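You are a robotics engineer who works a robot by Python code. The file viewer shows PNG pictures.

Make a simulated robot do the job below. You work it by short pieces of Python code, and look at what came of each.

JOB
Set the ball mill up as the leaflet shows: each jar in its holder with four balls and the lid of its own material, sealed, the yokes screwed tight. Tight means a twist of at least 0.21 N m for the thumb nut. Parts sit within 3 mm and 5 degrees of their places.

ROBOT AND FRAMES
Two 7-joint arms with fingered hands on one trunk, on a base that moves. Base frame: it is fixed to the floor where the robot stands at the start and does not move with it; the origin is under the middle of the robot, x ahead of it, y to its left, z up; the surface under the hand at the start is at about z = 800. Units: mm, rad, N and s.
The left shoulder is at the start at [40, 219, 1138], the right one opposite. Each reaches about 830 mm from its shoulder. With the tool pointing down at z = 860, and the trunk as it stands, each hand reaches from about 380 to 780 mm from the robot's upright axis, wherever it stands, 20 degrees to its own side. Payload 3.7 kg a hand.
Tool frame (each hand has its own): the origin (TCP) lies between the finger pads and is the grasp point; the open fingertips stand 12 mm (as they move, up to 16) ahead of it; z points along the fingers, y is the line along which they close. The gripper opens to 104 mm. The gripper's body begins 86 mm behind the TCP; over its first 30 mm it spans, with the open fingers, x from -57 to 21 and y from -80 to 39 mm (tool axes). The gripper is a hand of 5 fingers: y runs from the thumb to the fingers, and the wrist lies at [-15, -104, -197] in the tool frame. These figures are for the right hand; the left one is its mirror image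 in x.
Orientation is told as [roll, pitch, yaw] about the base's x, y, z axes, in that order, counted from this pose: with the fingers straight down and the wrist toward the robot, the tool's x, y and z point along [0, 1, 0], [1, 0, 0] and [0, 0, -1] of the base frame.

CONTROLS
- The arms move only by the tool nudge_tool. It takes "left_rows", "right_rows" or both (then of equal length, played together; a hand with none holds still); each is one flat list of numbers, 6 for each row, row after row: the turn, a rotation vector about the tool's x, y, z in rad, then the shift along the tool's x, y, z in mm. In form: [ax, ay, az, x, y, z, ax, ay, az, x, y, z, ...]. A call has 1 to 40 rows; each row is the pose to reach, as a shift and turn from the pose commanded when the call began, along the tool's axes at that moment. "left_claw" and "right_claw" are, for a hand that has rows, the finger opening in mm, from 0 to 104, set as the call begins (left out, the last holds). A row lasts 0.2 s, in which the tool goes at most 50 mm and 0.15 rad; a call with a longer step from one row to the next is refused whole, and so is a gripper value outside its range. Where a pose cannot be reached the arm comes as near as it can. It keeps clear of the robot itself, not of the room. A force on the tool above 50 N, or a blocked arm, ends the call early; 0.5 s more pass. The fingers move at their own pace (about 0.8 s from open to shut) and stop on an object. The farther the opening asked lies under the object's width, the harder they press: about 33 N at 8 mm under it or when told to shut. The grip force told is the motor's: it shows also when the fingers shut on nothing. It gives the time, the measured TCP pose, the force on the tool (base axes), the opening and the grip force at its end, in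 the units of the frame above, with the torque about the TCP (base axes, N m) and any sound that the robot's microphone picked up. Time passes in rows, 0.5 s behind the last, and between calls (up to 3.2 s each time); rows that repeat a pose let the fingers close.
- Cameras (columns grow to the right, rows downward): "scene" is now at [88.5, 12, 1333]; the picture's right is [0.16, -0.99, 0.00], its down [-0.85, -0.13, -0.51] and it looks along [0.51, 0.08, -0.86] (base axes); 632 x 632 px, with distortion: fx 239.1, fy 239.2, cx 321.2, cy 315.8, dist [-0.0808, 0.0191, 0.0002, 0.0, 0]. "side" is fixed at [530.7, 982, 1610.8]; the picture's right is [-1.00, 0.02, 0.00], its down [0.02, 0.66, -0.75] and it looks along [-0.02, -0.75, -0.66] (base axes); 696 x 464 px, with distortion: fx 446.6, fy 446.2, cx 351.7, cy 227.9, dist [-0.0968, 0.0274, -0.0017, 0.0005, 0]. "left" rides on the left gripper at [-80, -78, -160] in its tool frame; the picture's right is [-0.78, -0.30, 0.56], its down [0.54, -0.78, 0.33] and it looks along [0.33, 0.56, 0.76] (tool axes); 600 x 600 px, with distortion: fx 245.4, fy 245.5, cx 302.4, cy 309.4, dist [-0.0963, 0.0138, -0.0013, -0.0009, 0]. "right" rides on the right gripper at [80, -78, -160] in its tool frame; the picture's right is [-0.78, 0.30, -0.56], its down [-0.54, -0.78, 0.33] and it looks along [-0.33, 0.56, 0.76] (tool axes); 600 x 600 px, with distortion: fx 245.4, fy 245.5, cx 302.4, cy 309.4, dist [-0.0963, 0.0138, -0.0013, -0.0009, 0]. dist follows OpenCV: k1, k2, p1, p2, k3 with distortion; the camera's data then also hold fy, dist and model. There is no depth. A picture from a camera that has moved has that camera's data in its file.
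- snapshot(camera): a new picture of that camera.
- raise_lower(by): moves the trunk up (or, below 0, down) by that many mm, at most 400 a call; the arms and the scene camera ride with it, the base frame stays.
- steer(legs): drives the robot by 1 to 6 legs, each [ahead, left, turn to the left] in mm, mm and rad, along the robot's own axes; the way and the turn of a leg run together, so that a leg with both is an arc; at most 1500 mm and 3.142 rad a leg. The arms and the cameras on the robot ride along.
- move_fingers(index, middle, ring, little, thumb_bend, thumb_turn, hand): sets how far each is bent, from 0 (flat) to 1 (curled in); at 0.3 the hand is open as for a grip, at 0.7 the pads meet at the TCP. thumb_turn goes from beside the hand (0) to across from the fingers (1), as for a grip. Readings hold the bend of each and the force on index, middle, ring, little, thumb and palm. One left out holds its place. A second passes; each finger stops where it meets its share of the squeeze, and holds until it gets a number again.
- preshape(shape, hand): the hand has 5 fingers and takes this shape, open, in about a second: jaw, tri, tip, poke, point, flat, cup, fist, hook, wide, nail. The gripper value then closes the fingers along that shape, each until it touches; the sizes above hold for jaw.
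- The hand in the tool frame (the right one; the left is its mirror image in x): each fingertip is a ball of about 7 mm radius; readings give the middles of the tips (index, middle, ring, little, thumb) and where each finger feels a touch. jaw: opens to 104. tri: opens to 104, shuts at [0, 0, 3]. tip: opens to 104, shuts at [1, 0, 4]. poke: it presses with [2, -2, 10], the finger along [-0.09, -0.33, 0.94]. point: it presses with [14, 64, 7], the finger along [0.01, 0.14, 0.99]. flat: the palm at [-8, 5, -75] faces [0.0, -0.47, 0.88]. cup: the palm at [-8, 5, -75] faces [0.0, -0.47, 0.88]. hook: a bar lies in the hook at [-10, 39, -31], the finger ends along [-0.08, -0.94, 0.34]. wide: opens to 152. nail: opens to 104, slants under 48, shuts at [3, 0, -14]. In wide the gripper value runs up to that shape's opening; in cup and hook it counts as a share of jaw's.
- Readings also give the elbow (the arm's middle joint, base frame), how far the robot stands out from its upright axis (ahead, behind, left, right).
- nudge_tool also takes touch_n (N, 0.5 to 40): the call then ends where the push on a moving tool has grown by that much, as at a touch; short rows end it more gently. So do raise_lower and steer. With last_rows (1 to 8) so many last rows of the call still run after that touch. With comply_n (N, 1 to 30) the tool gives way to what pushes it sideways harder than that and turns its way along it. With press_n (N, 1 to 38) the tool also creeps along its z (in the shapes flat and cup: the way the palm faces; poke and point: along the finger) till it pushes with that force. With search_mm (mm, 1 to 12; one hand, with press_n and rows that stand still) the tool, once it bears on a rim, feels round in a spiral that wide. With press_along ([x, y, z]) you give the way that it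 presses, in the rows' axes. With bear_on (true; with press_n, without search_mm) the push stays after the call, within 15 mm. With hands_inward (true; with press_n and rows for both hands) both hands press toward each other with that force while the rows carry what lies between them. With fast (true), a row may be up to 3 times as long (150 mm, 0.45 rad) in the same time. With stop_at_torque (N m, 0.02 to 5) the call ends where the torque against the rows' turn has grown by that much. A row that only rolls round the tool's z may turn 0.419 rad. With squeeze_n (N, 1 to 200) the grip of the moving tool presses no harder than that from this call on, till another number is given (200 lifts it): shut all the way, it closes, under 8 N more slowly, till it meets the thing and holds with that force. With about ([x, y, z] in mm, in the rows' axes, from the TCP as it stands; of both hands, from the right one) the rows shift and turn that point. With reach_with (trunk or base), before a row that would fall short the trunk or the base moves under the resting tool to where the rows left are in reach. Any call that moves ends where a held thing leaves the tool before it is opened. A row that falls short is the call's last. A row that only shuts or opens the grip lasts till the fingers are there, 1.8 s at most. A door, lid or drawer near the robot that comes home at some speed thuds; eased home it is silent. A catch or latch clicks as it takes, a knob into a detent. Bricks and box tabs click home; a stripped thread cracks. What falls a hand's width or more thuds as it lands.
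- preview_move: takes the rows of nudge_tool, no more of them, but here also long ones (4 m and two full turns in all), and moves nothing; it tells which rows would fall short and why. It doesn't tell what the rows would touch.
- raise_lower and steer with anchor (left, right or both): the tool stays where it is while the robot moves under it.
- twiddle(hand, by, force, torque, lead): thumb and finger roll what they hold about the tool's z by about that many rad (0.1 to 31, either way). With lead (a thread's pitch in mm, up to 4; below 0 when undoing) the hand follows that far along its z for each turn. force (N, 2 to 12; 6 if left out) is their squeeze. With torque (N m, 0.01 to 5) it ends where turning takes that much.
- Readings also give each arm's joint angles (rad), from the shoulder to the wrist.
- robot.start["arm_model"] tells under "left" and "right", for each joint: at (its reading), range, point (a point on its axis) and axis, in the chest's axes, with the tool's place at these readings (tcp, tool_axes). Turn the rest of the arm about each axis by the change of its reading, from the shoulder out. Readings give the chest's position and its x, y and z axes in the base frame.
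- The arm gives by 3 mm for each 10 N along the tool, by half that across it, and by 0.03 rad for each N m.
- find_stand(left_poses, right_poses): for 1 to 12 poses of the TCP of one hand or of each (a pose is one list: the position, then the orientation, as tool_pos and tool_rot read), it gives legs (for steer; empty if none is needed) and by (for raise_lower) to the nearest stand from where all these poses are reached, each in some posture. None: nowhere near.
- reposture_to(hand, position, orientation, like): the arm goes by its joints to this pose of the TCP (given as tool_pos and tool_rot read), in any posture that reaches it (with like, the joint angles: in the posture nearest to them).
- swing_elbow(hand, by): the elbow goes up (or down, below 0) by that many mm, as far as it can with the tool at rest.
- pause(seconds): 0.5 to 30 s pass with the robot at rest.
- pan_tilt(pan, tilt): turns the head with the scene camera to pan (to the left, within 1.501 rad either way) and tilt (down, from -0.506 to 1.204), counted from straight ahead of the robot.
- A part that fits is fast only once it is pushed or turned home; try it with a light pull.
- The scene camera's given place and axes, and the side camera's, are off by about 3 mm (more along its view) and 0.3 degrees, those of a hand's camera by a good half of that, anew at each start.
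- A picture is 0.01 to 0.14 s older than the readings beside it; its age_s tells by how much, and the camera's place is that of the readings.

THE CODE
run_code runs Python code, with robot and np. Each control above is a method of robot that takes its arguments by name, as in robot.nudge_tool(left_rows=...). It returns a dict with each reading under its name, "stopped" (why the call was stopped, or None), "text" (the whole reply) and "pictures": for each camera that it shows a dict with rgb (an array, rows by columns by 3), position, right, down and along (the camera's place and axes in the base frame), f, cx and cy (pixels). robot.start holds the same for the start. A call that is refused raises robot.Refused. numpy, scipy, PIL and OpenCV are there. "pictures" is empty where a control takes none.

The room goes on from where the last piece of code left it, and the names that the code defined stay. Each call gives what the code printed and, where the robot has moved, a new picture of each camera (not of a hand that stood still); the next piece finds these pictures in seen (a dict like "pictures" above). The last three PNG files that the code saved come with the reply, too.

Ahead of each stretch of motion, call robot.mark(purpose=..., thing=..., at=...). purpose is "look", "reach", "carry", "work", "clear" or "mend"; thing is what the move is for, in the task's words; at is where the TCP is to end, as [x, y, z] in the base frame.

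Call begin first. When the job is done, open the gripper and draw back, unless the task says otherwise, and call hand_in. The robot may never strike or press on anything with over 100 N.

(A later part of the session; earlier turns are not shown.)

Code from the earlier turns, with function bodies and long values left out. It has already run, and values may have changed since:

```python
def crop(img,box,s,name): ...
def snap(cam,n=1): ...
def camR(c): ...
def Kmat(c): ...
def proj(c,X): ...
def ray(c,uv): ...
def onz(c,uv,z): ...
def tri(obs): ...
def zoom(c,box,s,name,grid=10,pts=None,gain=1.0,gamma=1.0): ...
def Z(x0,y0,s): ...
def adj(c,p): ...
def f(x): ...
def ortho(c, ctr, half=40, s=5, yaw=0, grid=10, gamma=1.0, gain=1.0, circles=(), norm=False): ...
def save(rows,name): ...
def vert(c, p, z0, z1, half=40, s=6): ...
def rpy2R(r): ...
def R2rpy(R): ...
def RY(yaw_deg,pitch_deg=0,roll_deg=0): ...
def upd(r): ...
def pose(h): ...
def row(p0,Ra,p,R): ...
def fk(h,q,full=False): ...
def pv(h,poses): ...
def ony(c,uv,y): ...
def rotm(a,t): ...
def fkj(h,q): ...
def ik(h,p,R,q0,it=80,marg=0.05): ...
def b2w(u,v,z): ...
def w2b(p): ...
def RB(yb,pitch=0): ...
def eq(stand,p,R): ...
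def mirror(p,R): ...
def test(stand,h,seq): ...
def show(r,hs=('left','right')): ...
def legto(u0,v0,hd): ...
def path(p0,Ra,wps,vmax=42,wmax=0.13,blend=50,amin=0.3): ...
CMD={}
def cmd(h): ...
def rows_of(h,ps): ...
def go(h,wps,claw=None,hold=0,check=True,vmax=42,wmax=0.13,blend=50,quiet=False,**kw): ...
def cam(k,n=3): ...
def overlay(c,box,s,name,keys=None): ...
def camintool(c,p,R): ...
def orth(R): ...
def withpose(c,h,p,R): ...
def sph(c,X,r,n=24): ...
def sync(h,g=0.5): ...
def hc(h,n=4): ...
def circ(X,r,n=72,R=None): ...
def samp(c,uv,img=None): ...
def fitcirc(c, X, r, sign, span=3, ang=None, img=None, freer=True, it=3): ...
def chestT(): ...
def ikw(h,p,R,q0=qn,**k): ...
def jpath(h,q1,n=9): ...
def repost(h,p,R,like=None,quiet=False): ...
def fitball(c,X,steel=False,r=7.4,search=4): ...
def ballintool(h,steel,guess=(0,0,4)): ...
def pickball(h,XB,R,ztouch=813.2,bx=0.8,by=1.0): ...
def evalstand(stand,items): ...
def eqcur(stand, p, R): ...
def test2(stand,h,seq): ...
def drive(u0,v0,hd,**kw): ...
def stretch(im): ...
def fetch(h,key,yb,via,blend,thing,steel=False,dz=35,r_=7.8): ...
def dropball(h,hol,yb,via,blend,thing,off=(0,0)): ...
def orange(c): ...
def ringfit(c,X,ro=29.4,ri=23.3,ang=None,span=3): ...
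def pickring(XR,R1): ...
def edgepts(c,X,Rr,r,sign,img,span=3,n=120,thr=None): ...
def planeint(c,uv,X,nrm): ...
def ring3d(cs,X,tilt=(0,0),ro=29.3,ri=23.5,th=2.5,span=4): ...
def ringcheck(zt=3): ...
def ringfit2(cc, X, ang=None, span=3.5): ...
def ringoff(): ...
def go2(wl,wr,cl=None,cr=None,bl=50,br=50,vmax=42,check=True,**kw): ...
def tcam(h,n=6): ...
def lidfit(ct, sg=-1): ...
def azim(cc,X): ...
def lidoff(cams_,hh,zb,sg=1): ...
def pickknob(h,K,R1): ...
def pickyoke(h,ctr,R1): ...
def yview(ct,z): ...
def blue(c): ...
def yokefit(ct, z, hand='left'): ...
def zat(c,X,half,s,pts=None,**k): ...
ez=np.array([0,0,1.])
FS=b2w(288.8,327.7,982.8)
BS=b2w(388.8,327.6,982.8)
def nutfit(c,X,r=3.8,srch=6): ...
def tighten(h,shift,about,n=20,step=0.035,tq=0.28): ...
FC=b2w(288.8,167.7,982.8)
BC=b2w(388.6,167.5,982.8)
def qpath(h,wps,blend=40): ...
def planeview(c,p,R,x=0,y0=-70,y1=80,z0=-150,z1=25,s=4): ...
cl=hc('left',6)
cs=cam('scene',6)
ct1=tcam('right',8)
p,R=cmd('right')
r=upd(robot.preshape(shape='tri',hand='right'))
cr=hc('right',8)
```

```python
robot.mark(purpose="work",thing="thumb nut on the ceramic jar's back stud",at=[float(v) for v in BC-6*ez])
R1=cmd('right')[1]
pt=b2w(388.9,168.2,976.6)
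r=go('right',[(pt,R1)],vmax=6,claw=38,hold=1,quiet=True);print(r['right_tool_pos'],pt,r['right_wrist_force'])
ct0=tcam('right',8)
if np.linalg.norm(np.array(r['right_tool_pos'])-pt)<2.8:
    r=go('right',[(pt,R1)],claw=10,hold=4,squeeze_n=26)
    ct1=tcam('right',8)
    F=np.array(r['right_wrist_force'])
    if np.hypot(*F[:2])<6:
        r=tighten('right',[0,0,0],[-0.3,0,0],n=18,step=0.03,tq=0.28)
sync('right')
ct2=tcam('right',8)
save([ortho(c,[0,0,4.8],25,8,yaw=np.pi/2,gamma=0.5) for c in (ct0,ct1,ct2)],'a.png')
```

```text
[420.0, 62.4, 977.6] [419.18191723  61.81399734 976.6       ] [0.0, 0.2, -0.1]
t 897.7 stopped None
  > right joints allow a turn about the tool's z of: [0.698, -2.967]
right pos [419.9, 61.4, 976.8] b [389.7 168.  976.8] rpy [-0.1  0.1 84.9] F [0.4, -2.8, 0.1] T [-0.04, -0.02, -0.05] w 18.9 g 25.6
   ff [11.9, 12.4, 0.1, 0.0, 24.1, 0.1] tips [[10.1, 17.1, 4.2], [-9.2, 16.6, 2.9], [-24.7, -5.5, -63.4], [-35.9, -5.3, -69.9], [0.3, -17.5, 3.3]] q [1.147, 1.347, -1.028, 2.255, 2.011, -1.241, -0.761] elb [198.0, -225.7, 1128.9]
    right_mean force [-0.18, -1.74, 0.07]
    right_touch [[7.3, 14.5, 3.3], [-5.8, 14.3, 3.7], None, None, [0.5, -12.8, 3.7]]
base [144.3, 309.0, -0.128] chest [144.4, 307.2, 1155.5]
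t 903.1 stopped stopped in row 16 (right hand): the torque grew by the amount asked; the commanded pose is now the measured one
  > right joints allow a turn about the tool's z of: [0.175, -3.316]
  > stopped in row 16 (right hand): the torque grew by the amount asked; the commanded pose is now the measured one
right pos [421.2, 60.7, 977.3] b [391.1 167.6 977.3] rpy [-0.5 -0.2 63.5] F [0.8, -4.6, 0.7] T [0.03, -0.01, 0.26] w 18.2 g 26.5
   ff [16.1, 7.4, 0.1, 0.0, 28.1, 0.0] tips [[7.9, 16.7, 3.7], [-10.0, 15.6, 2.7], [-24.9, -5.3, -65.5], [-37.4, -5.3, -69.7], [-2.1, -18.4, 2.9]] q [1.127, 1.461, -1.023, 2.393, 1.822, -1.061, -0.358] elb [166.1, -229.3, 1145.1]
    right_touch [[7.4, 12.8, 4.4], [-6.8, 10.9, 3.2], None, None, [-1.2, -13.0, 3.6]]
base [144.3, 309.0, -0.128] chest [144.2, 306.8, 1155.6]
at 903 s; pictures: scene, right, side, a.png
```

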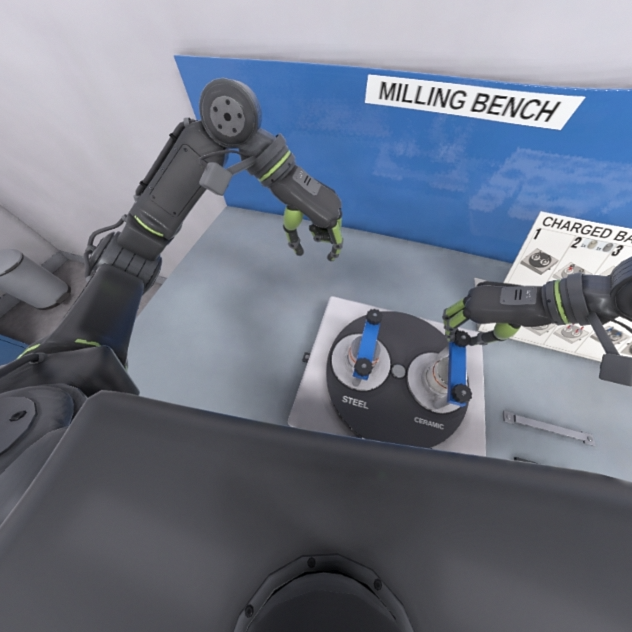

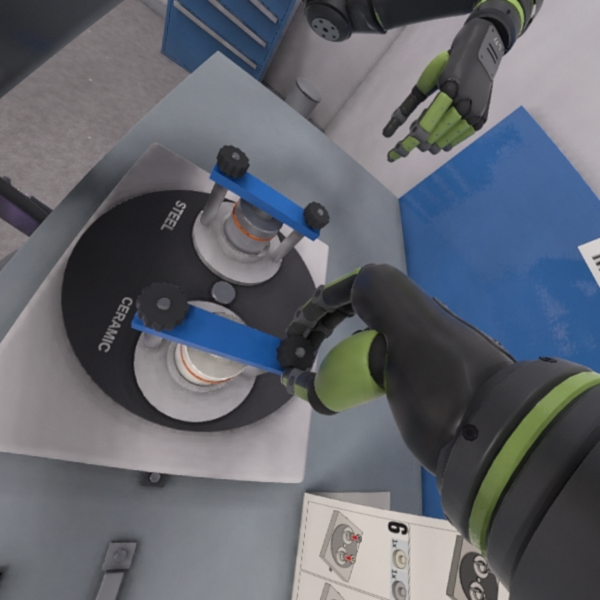

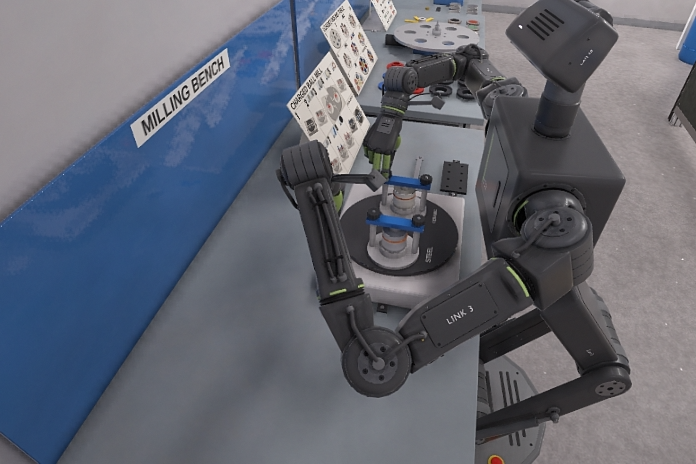

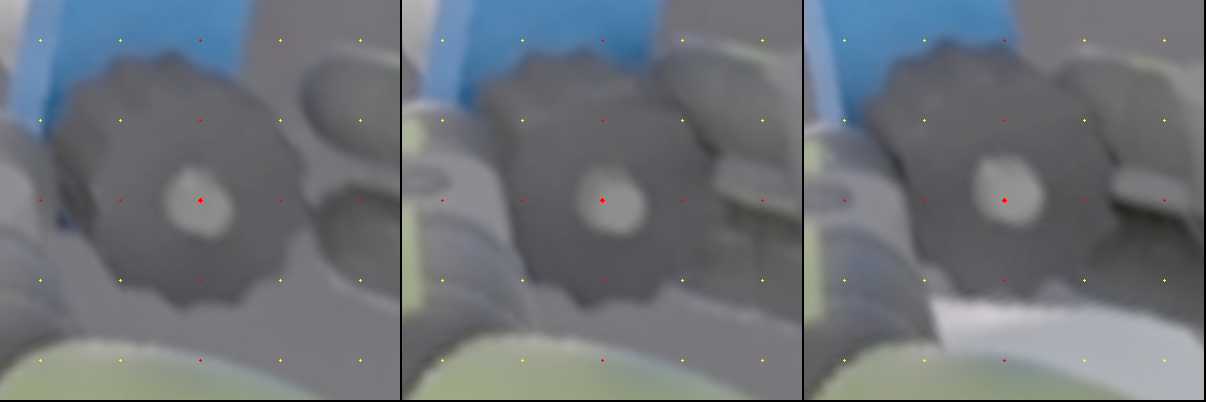

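```python
rows=[]
for i in range(1,6): rows+=[0,0,0.02*i,0,0,0]
r=upd(robot.nudge_tool(right_rows=[float(v) for v in rows],stop_at_torque=0.08));CMD.pop('right',None);show(r,('right',))
s=robot.snapshot(camera='right');print([k for k in s if 'torque' in k],s.get('right_torque'))
```

```text
t 905.0 stopped None
  > right joints allow a turn about the tool's z of: [0.175, -3.491]
right pos [420.7, 61.0, 977.1] b [390.6 167.8 977.1] rpy [-0.7 -0.2 58.1] F [2.6, -3.6, 0.3] T [0.0, -0.01, 0.34] w 18.1 g 26.6
   ff [16.3, 7.8, 0.1, 0.0, 27.8, 0.0] tips [[7.9, 16.7, 3.7], [-9.5, 15.3, 2.5], [-24.9, -5.3, -65.5], [-37.4, -5.3, -69.7], [-1.9, -16.8, 3.2]] q [1.124, 1.487, -1.021, 2.429, 1.756, -1.028, -0.239] elb [157.2, -229.5, 1144.1]
    right_touch [[6.6, 13.8, 4.2], [-8.6, 11.1, 3.0], None, None, [0.9, -13.1, 2.8]]
base [144.3, 309.0, -0.128] chest [144.7, 306.9, 1155.5]
[] None
at 905 s; pictures: scene, right, side
```

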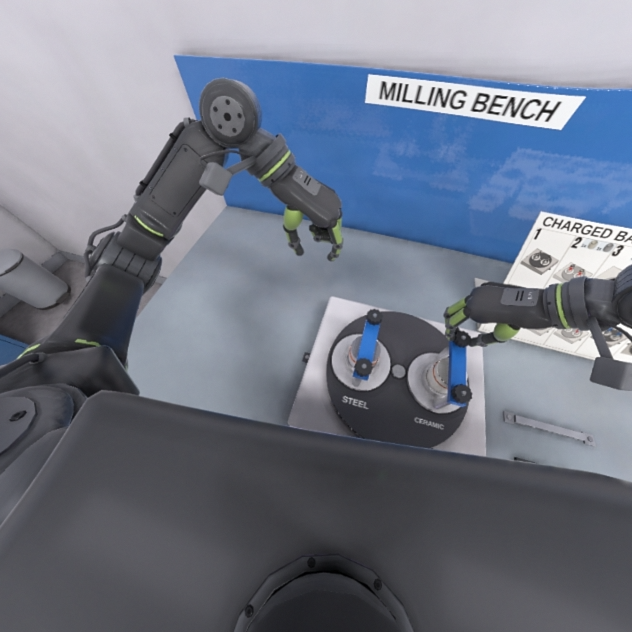

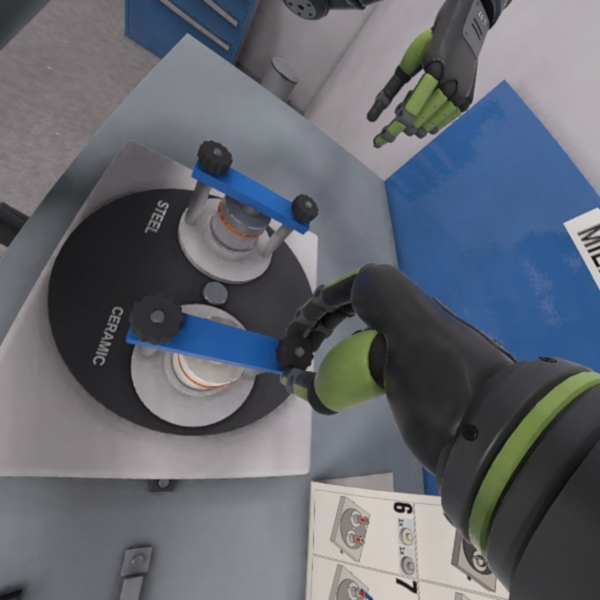

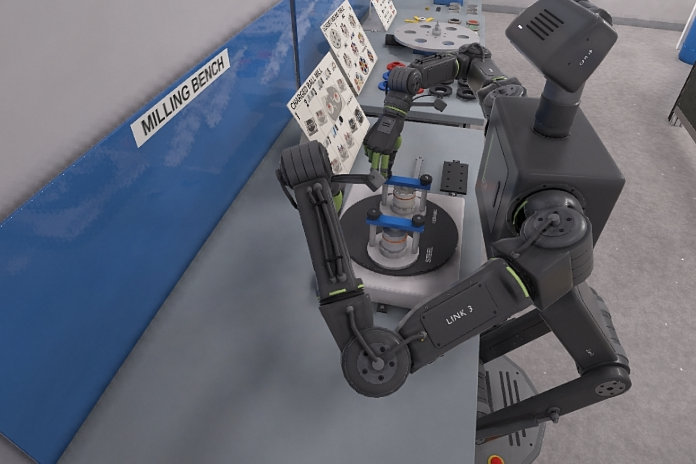

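```python
robot.mark(purpose="clear",thing="finished ball mill",at=[float(v) for v in b2w(420,120,1085)])
sync('right');p,R=cmd('right')
r=go('right',[(p,R)],claw=46,hold=1,quiet=True);print(r['stopped'],r['right_tool_pos'],r['right_wrist_force'])
r=go('right',[(p+55*ez,R),(b2w(430,130,1085),RB(85))],claw=70,blend=25,vmax=30)
sync('right');CMD.pop('left',None);sync('left')
cl=hc('left',8);cr=hc('right',8);cs=cam('scene',8);cd=cam('side',8)
S=b2w(338.8,327.7,940);C=b2w(338.7,167.6,940)
save([[zat(cl,S,58,5),zat(cl,C,48,6)],[zat(cr,S,58,5),zat(cr,C,72,4)]],'a.png')
save([zat(cd,(S+C)/2,60,9)],'b.png')
save([[vert(cl,X,945,995,half=22,s=7) for X in (FS,BS,FC,BC)],[vert(cr,X,945,995,half=22,s=7) for X in (FS,BS,FC,BC)]],'c.png')
```

```text
None [421.0, 60.5, 976.9] [-0.1, -0.1, -1.2]
t 909.2 stopped None
  > right joints allow a turn about the tool's z of: [3.491, -2.618]
right pos [449.1, 13.4, 1086.3] b [ 430.3  129.2 1086.3] rpy [ 0.3  0.1 69.3] F [-0.7, 0.2, -0.1] T [-0.02, 0.0, 0.0] w 68.5 g 0.1
   ff [0.0, 0.0, 0.1, 0.0, 0.0, 0.0] tips [[7.5, 41.6, 3.8], [-8.1, 42.7, 4.6], [-25.0, -7.5, -54.5], [-36.2, -8.2, -62.6], [0.9, -42.8, 3.2]] q [1.326, 1.328, -0.826, 2.068, 2.108, -1.484, -0.499] elb [206.6, -231.6, 1147.0]
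base [144.3, 309.0, -0.128] chest [145.4, 307.4, 1155.6]
sync [ 0.1 -0.7  0.2] [ 0.05  0.3  -0.72]
at 909 s; pictures: scene, right, side, a.png, b.png, c.png
```

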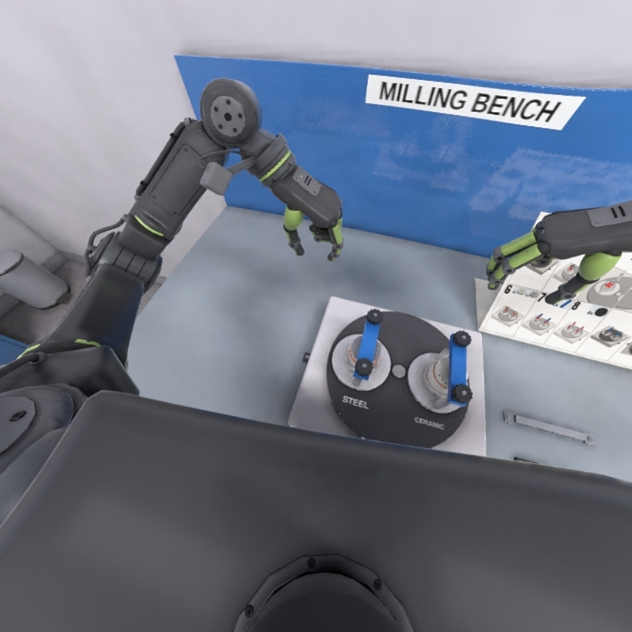

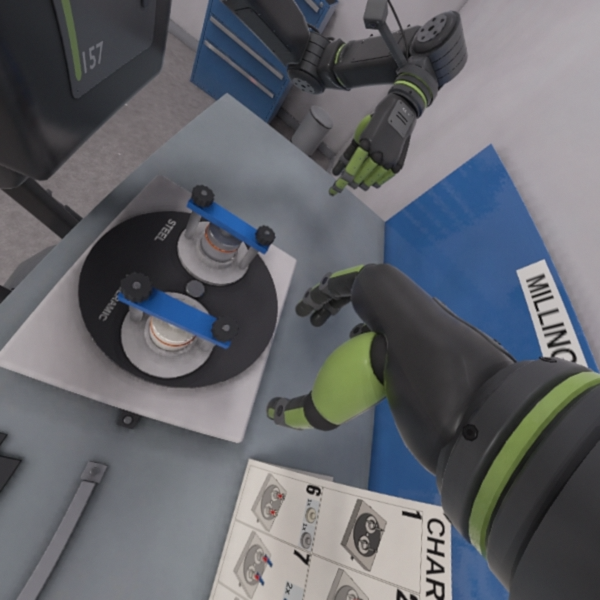

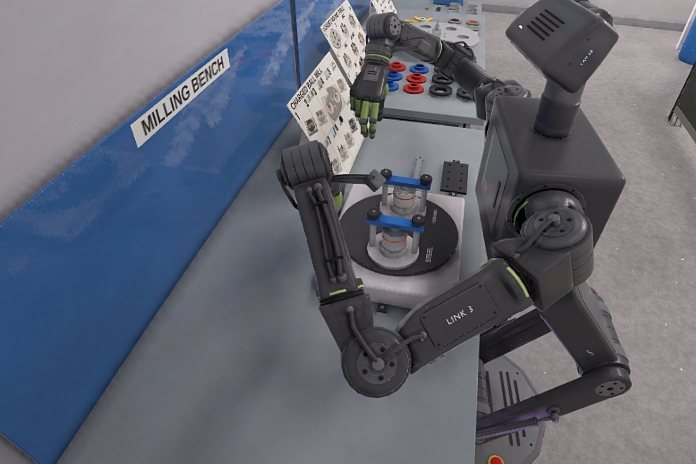

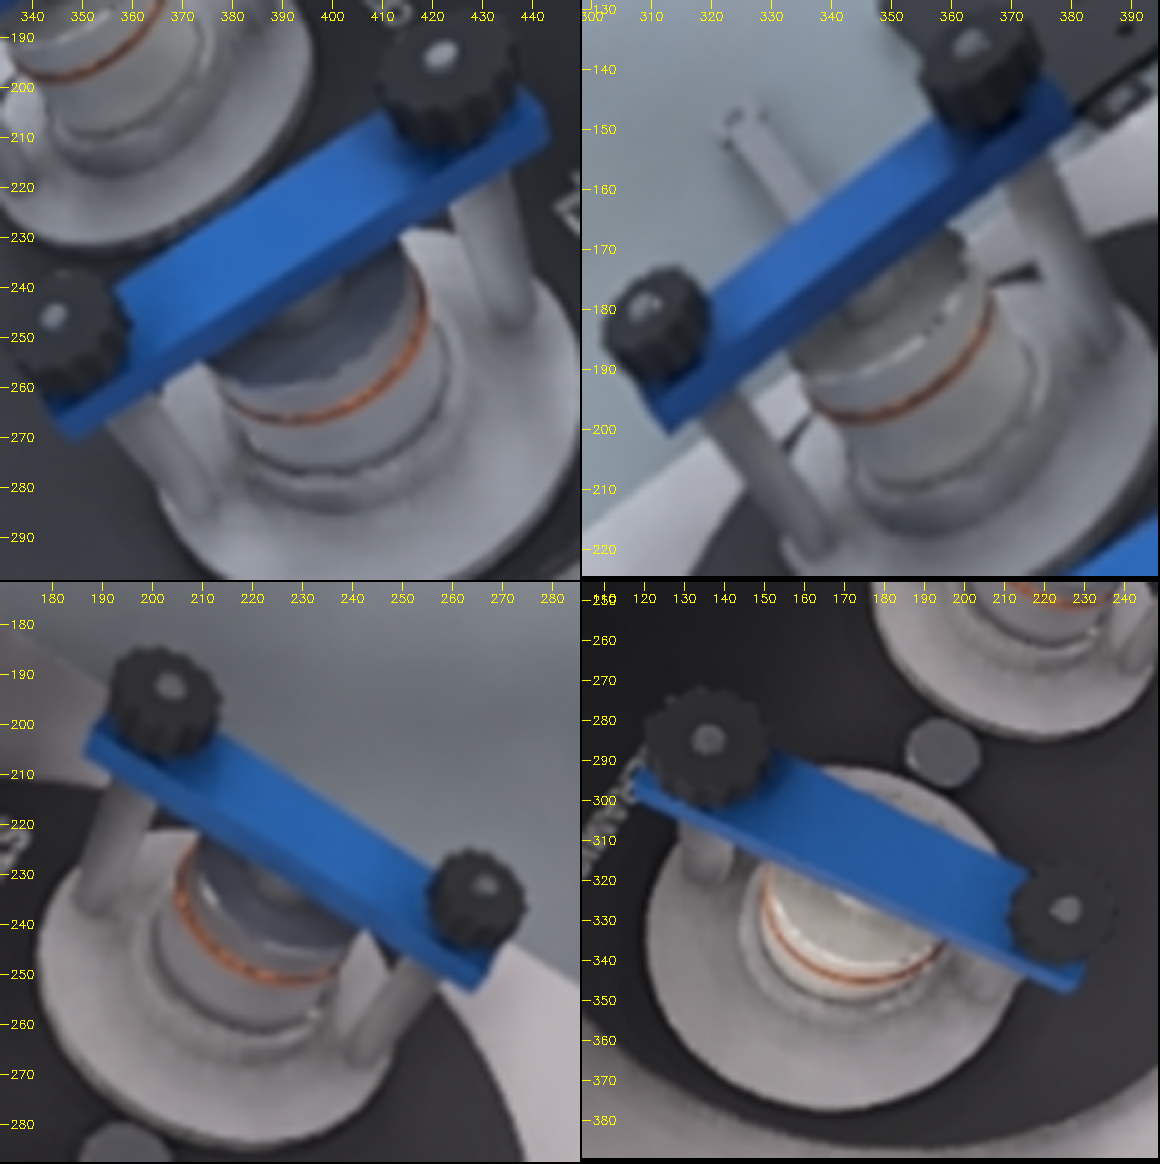

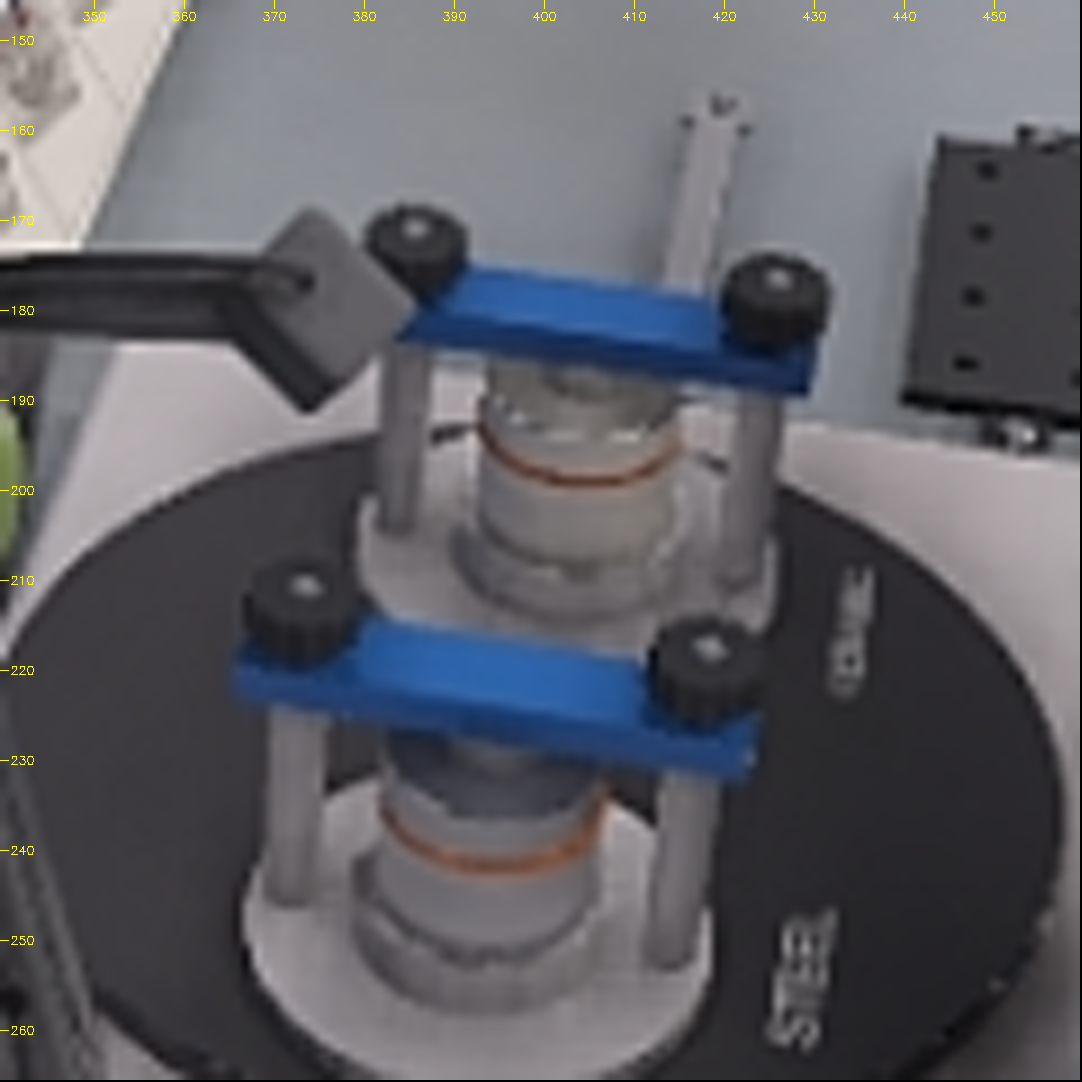

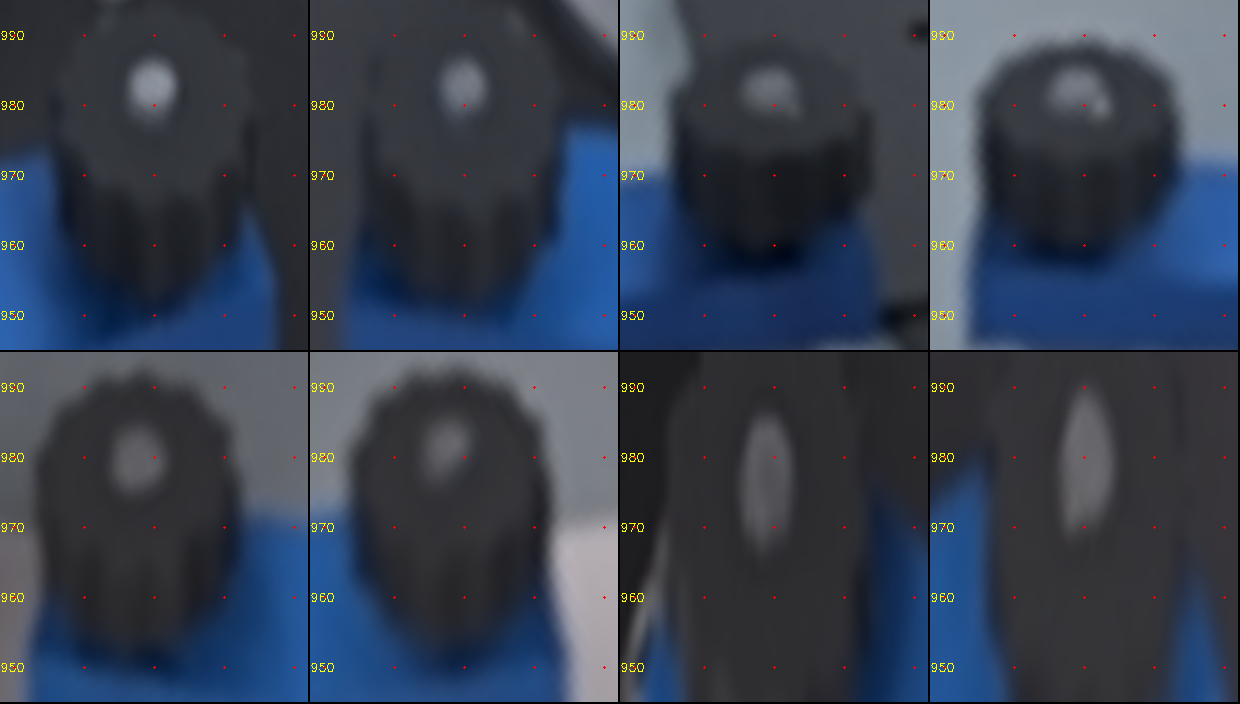

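Request:
hand_in()

```text
Handed in.
```

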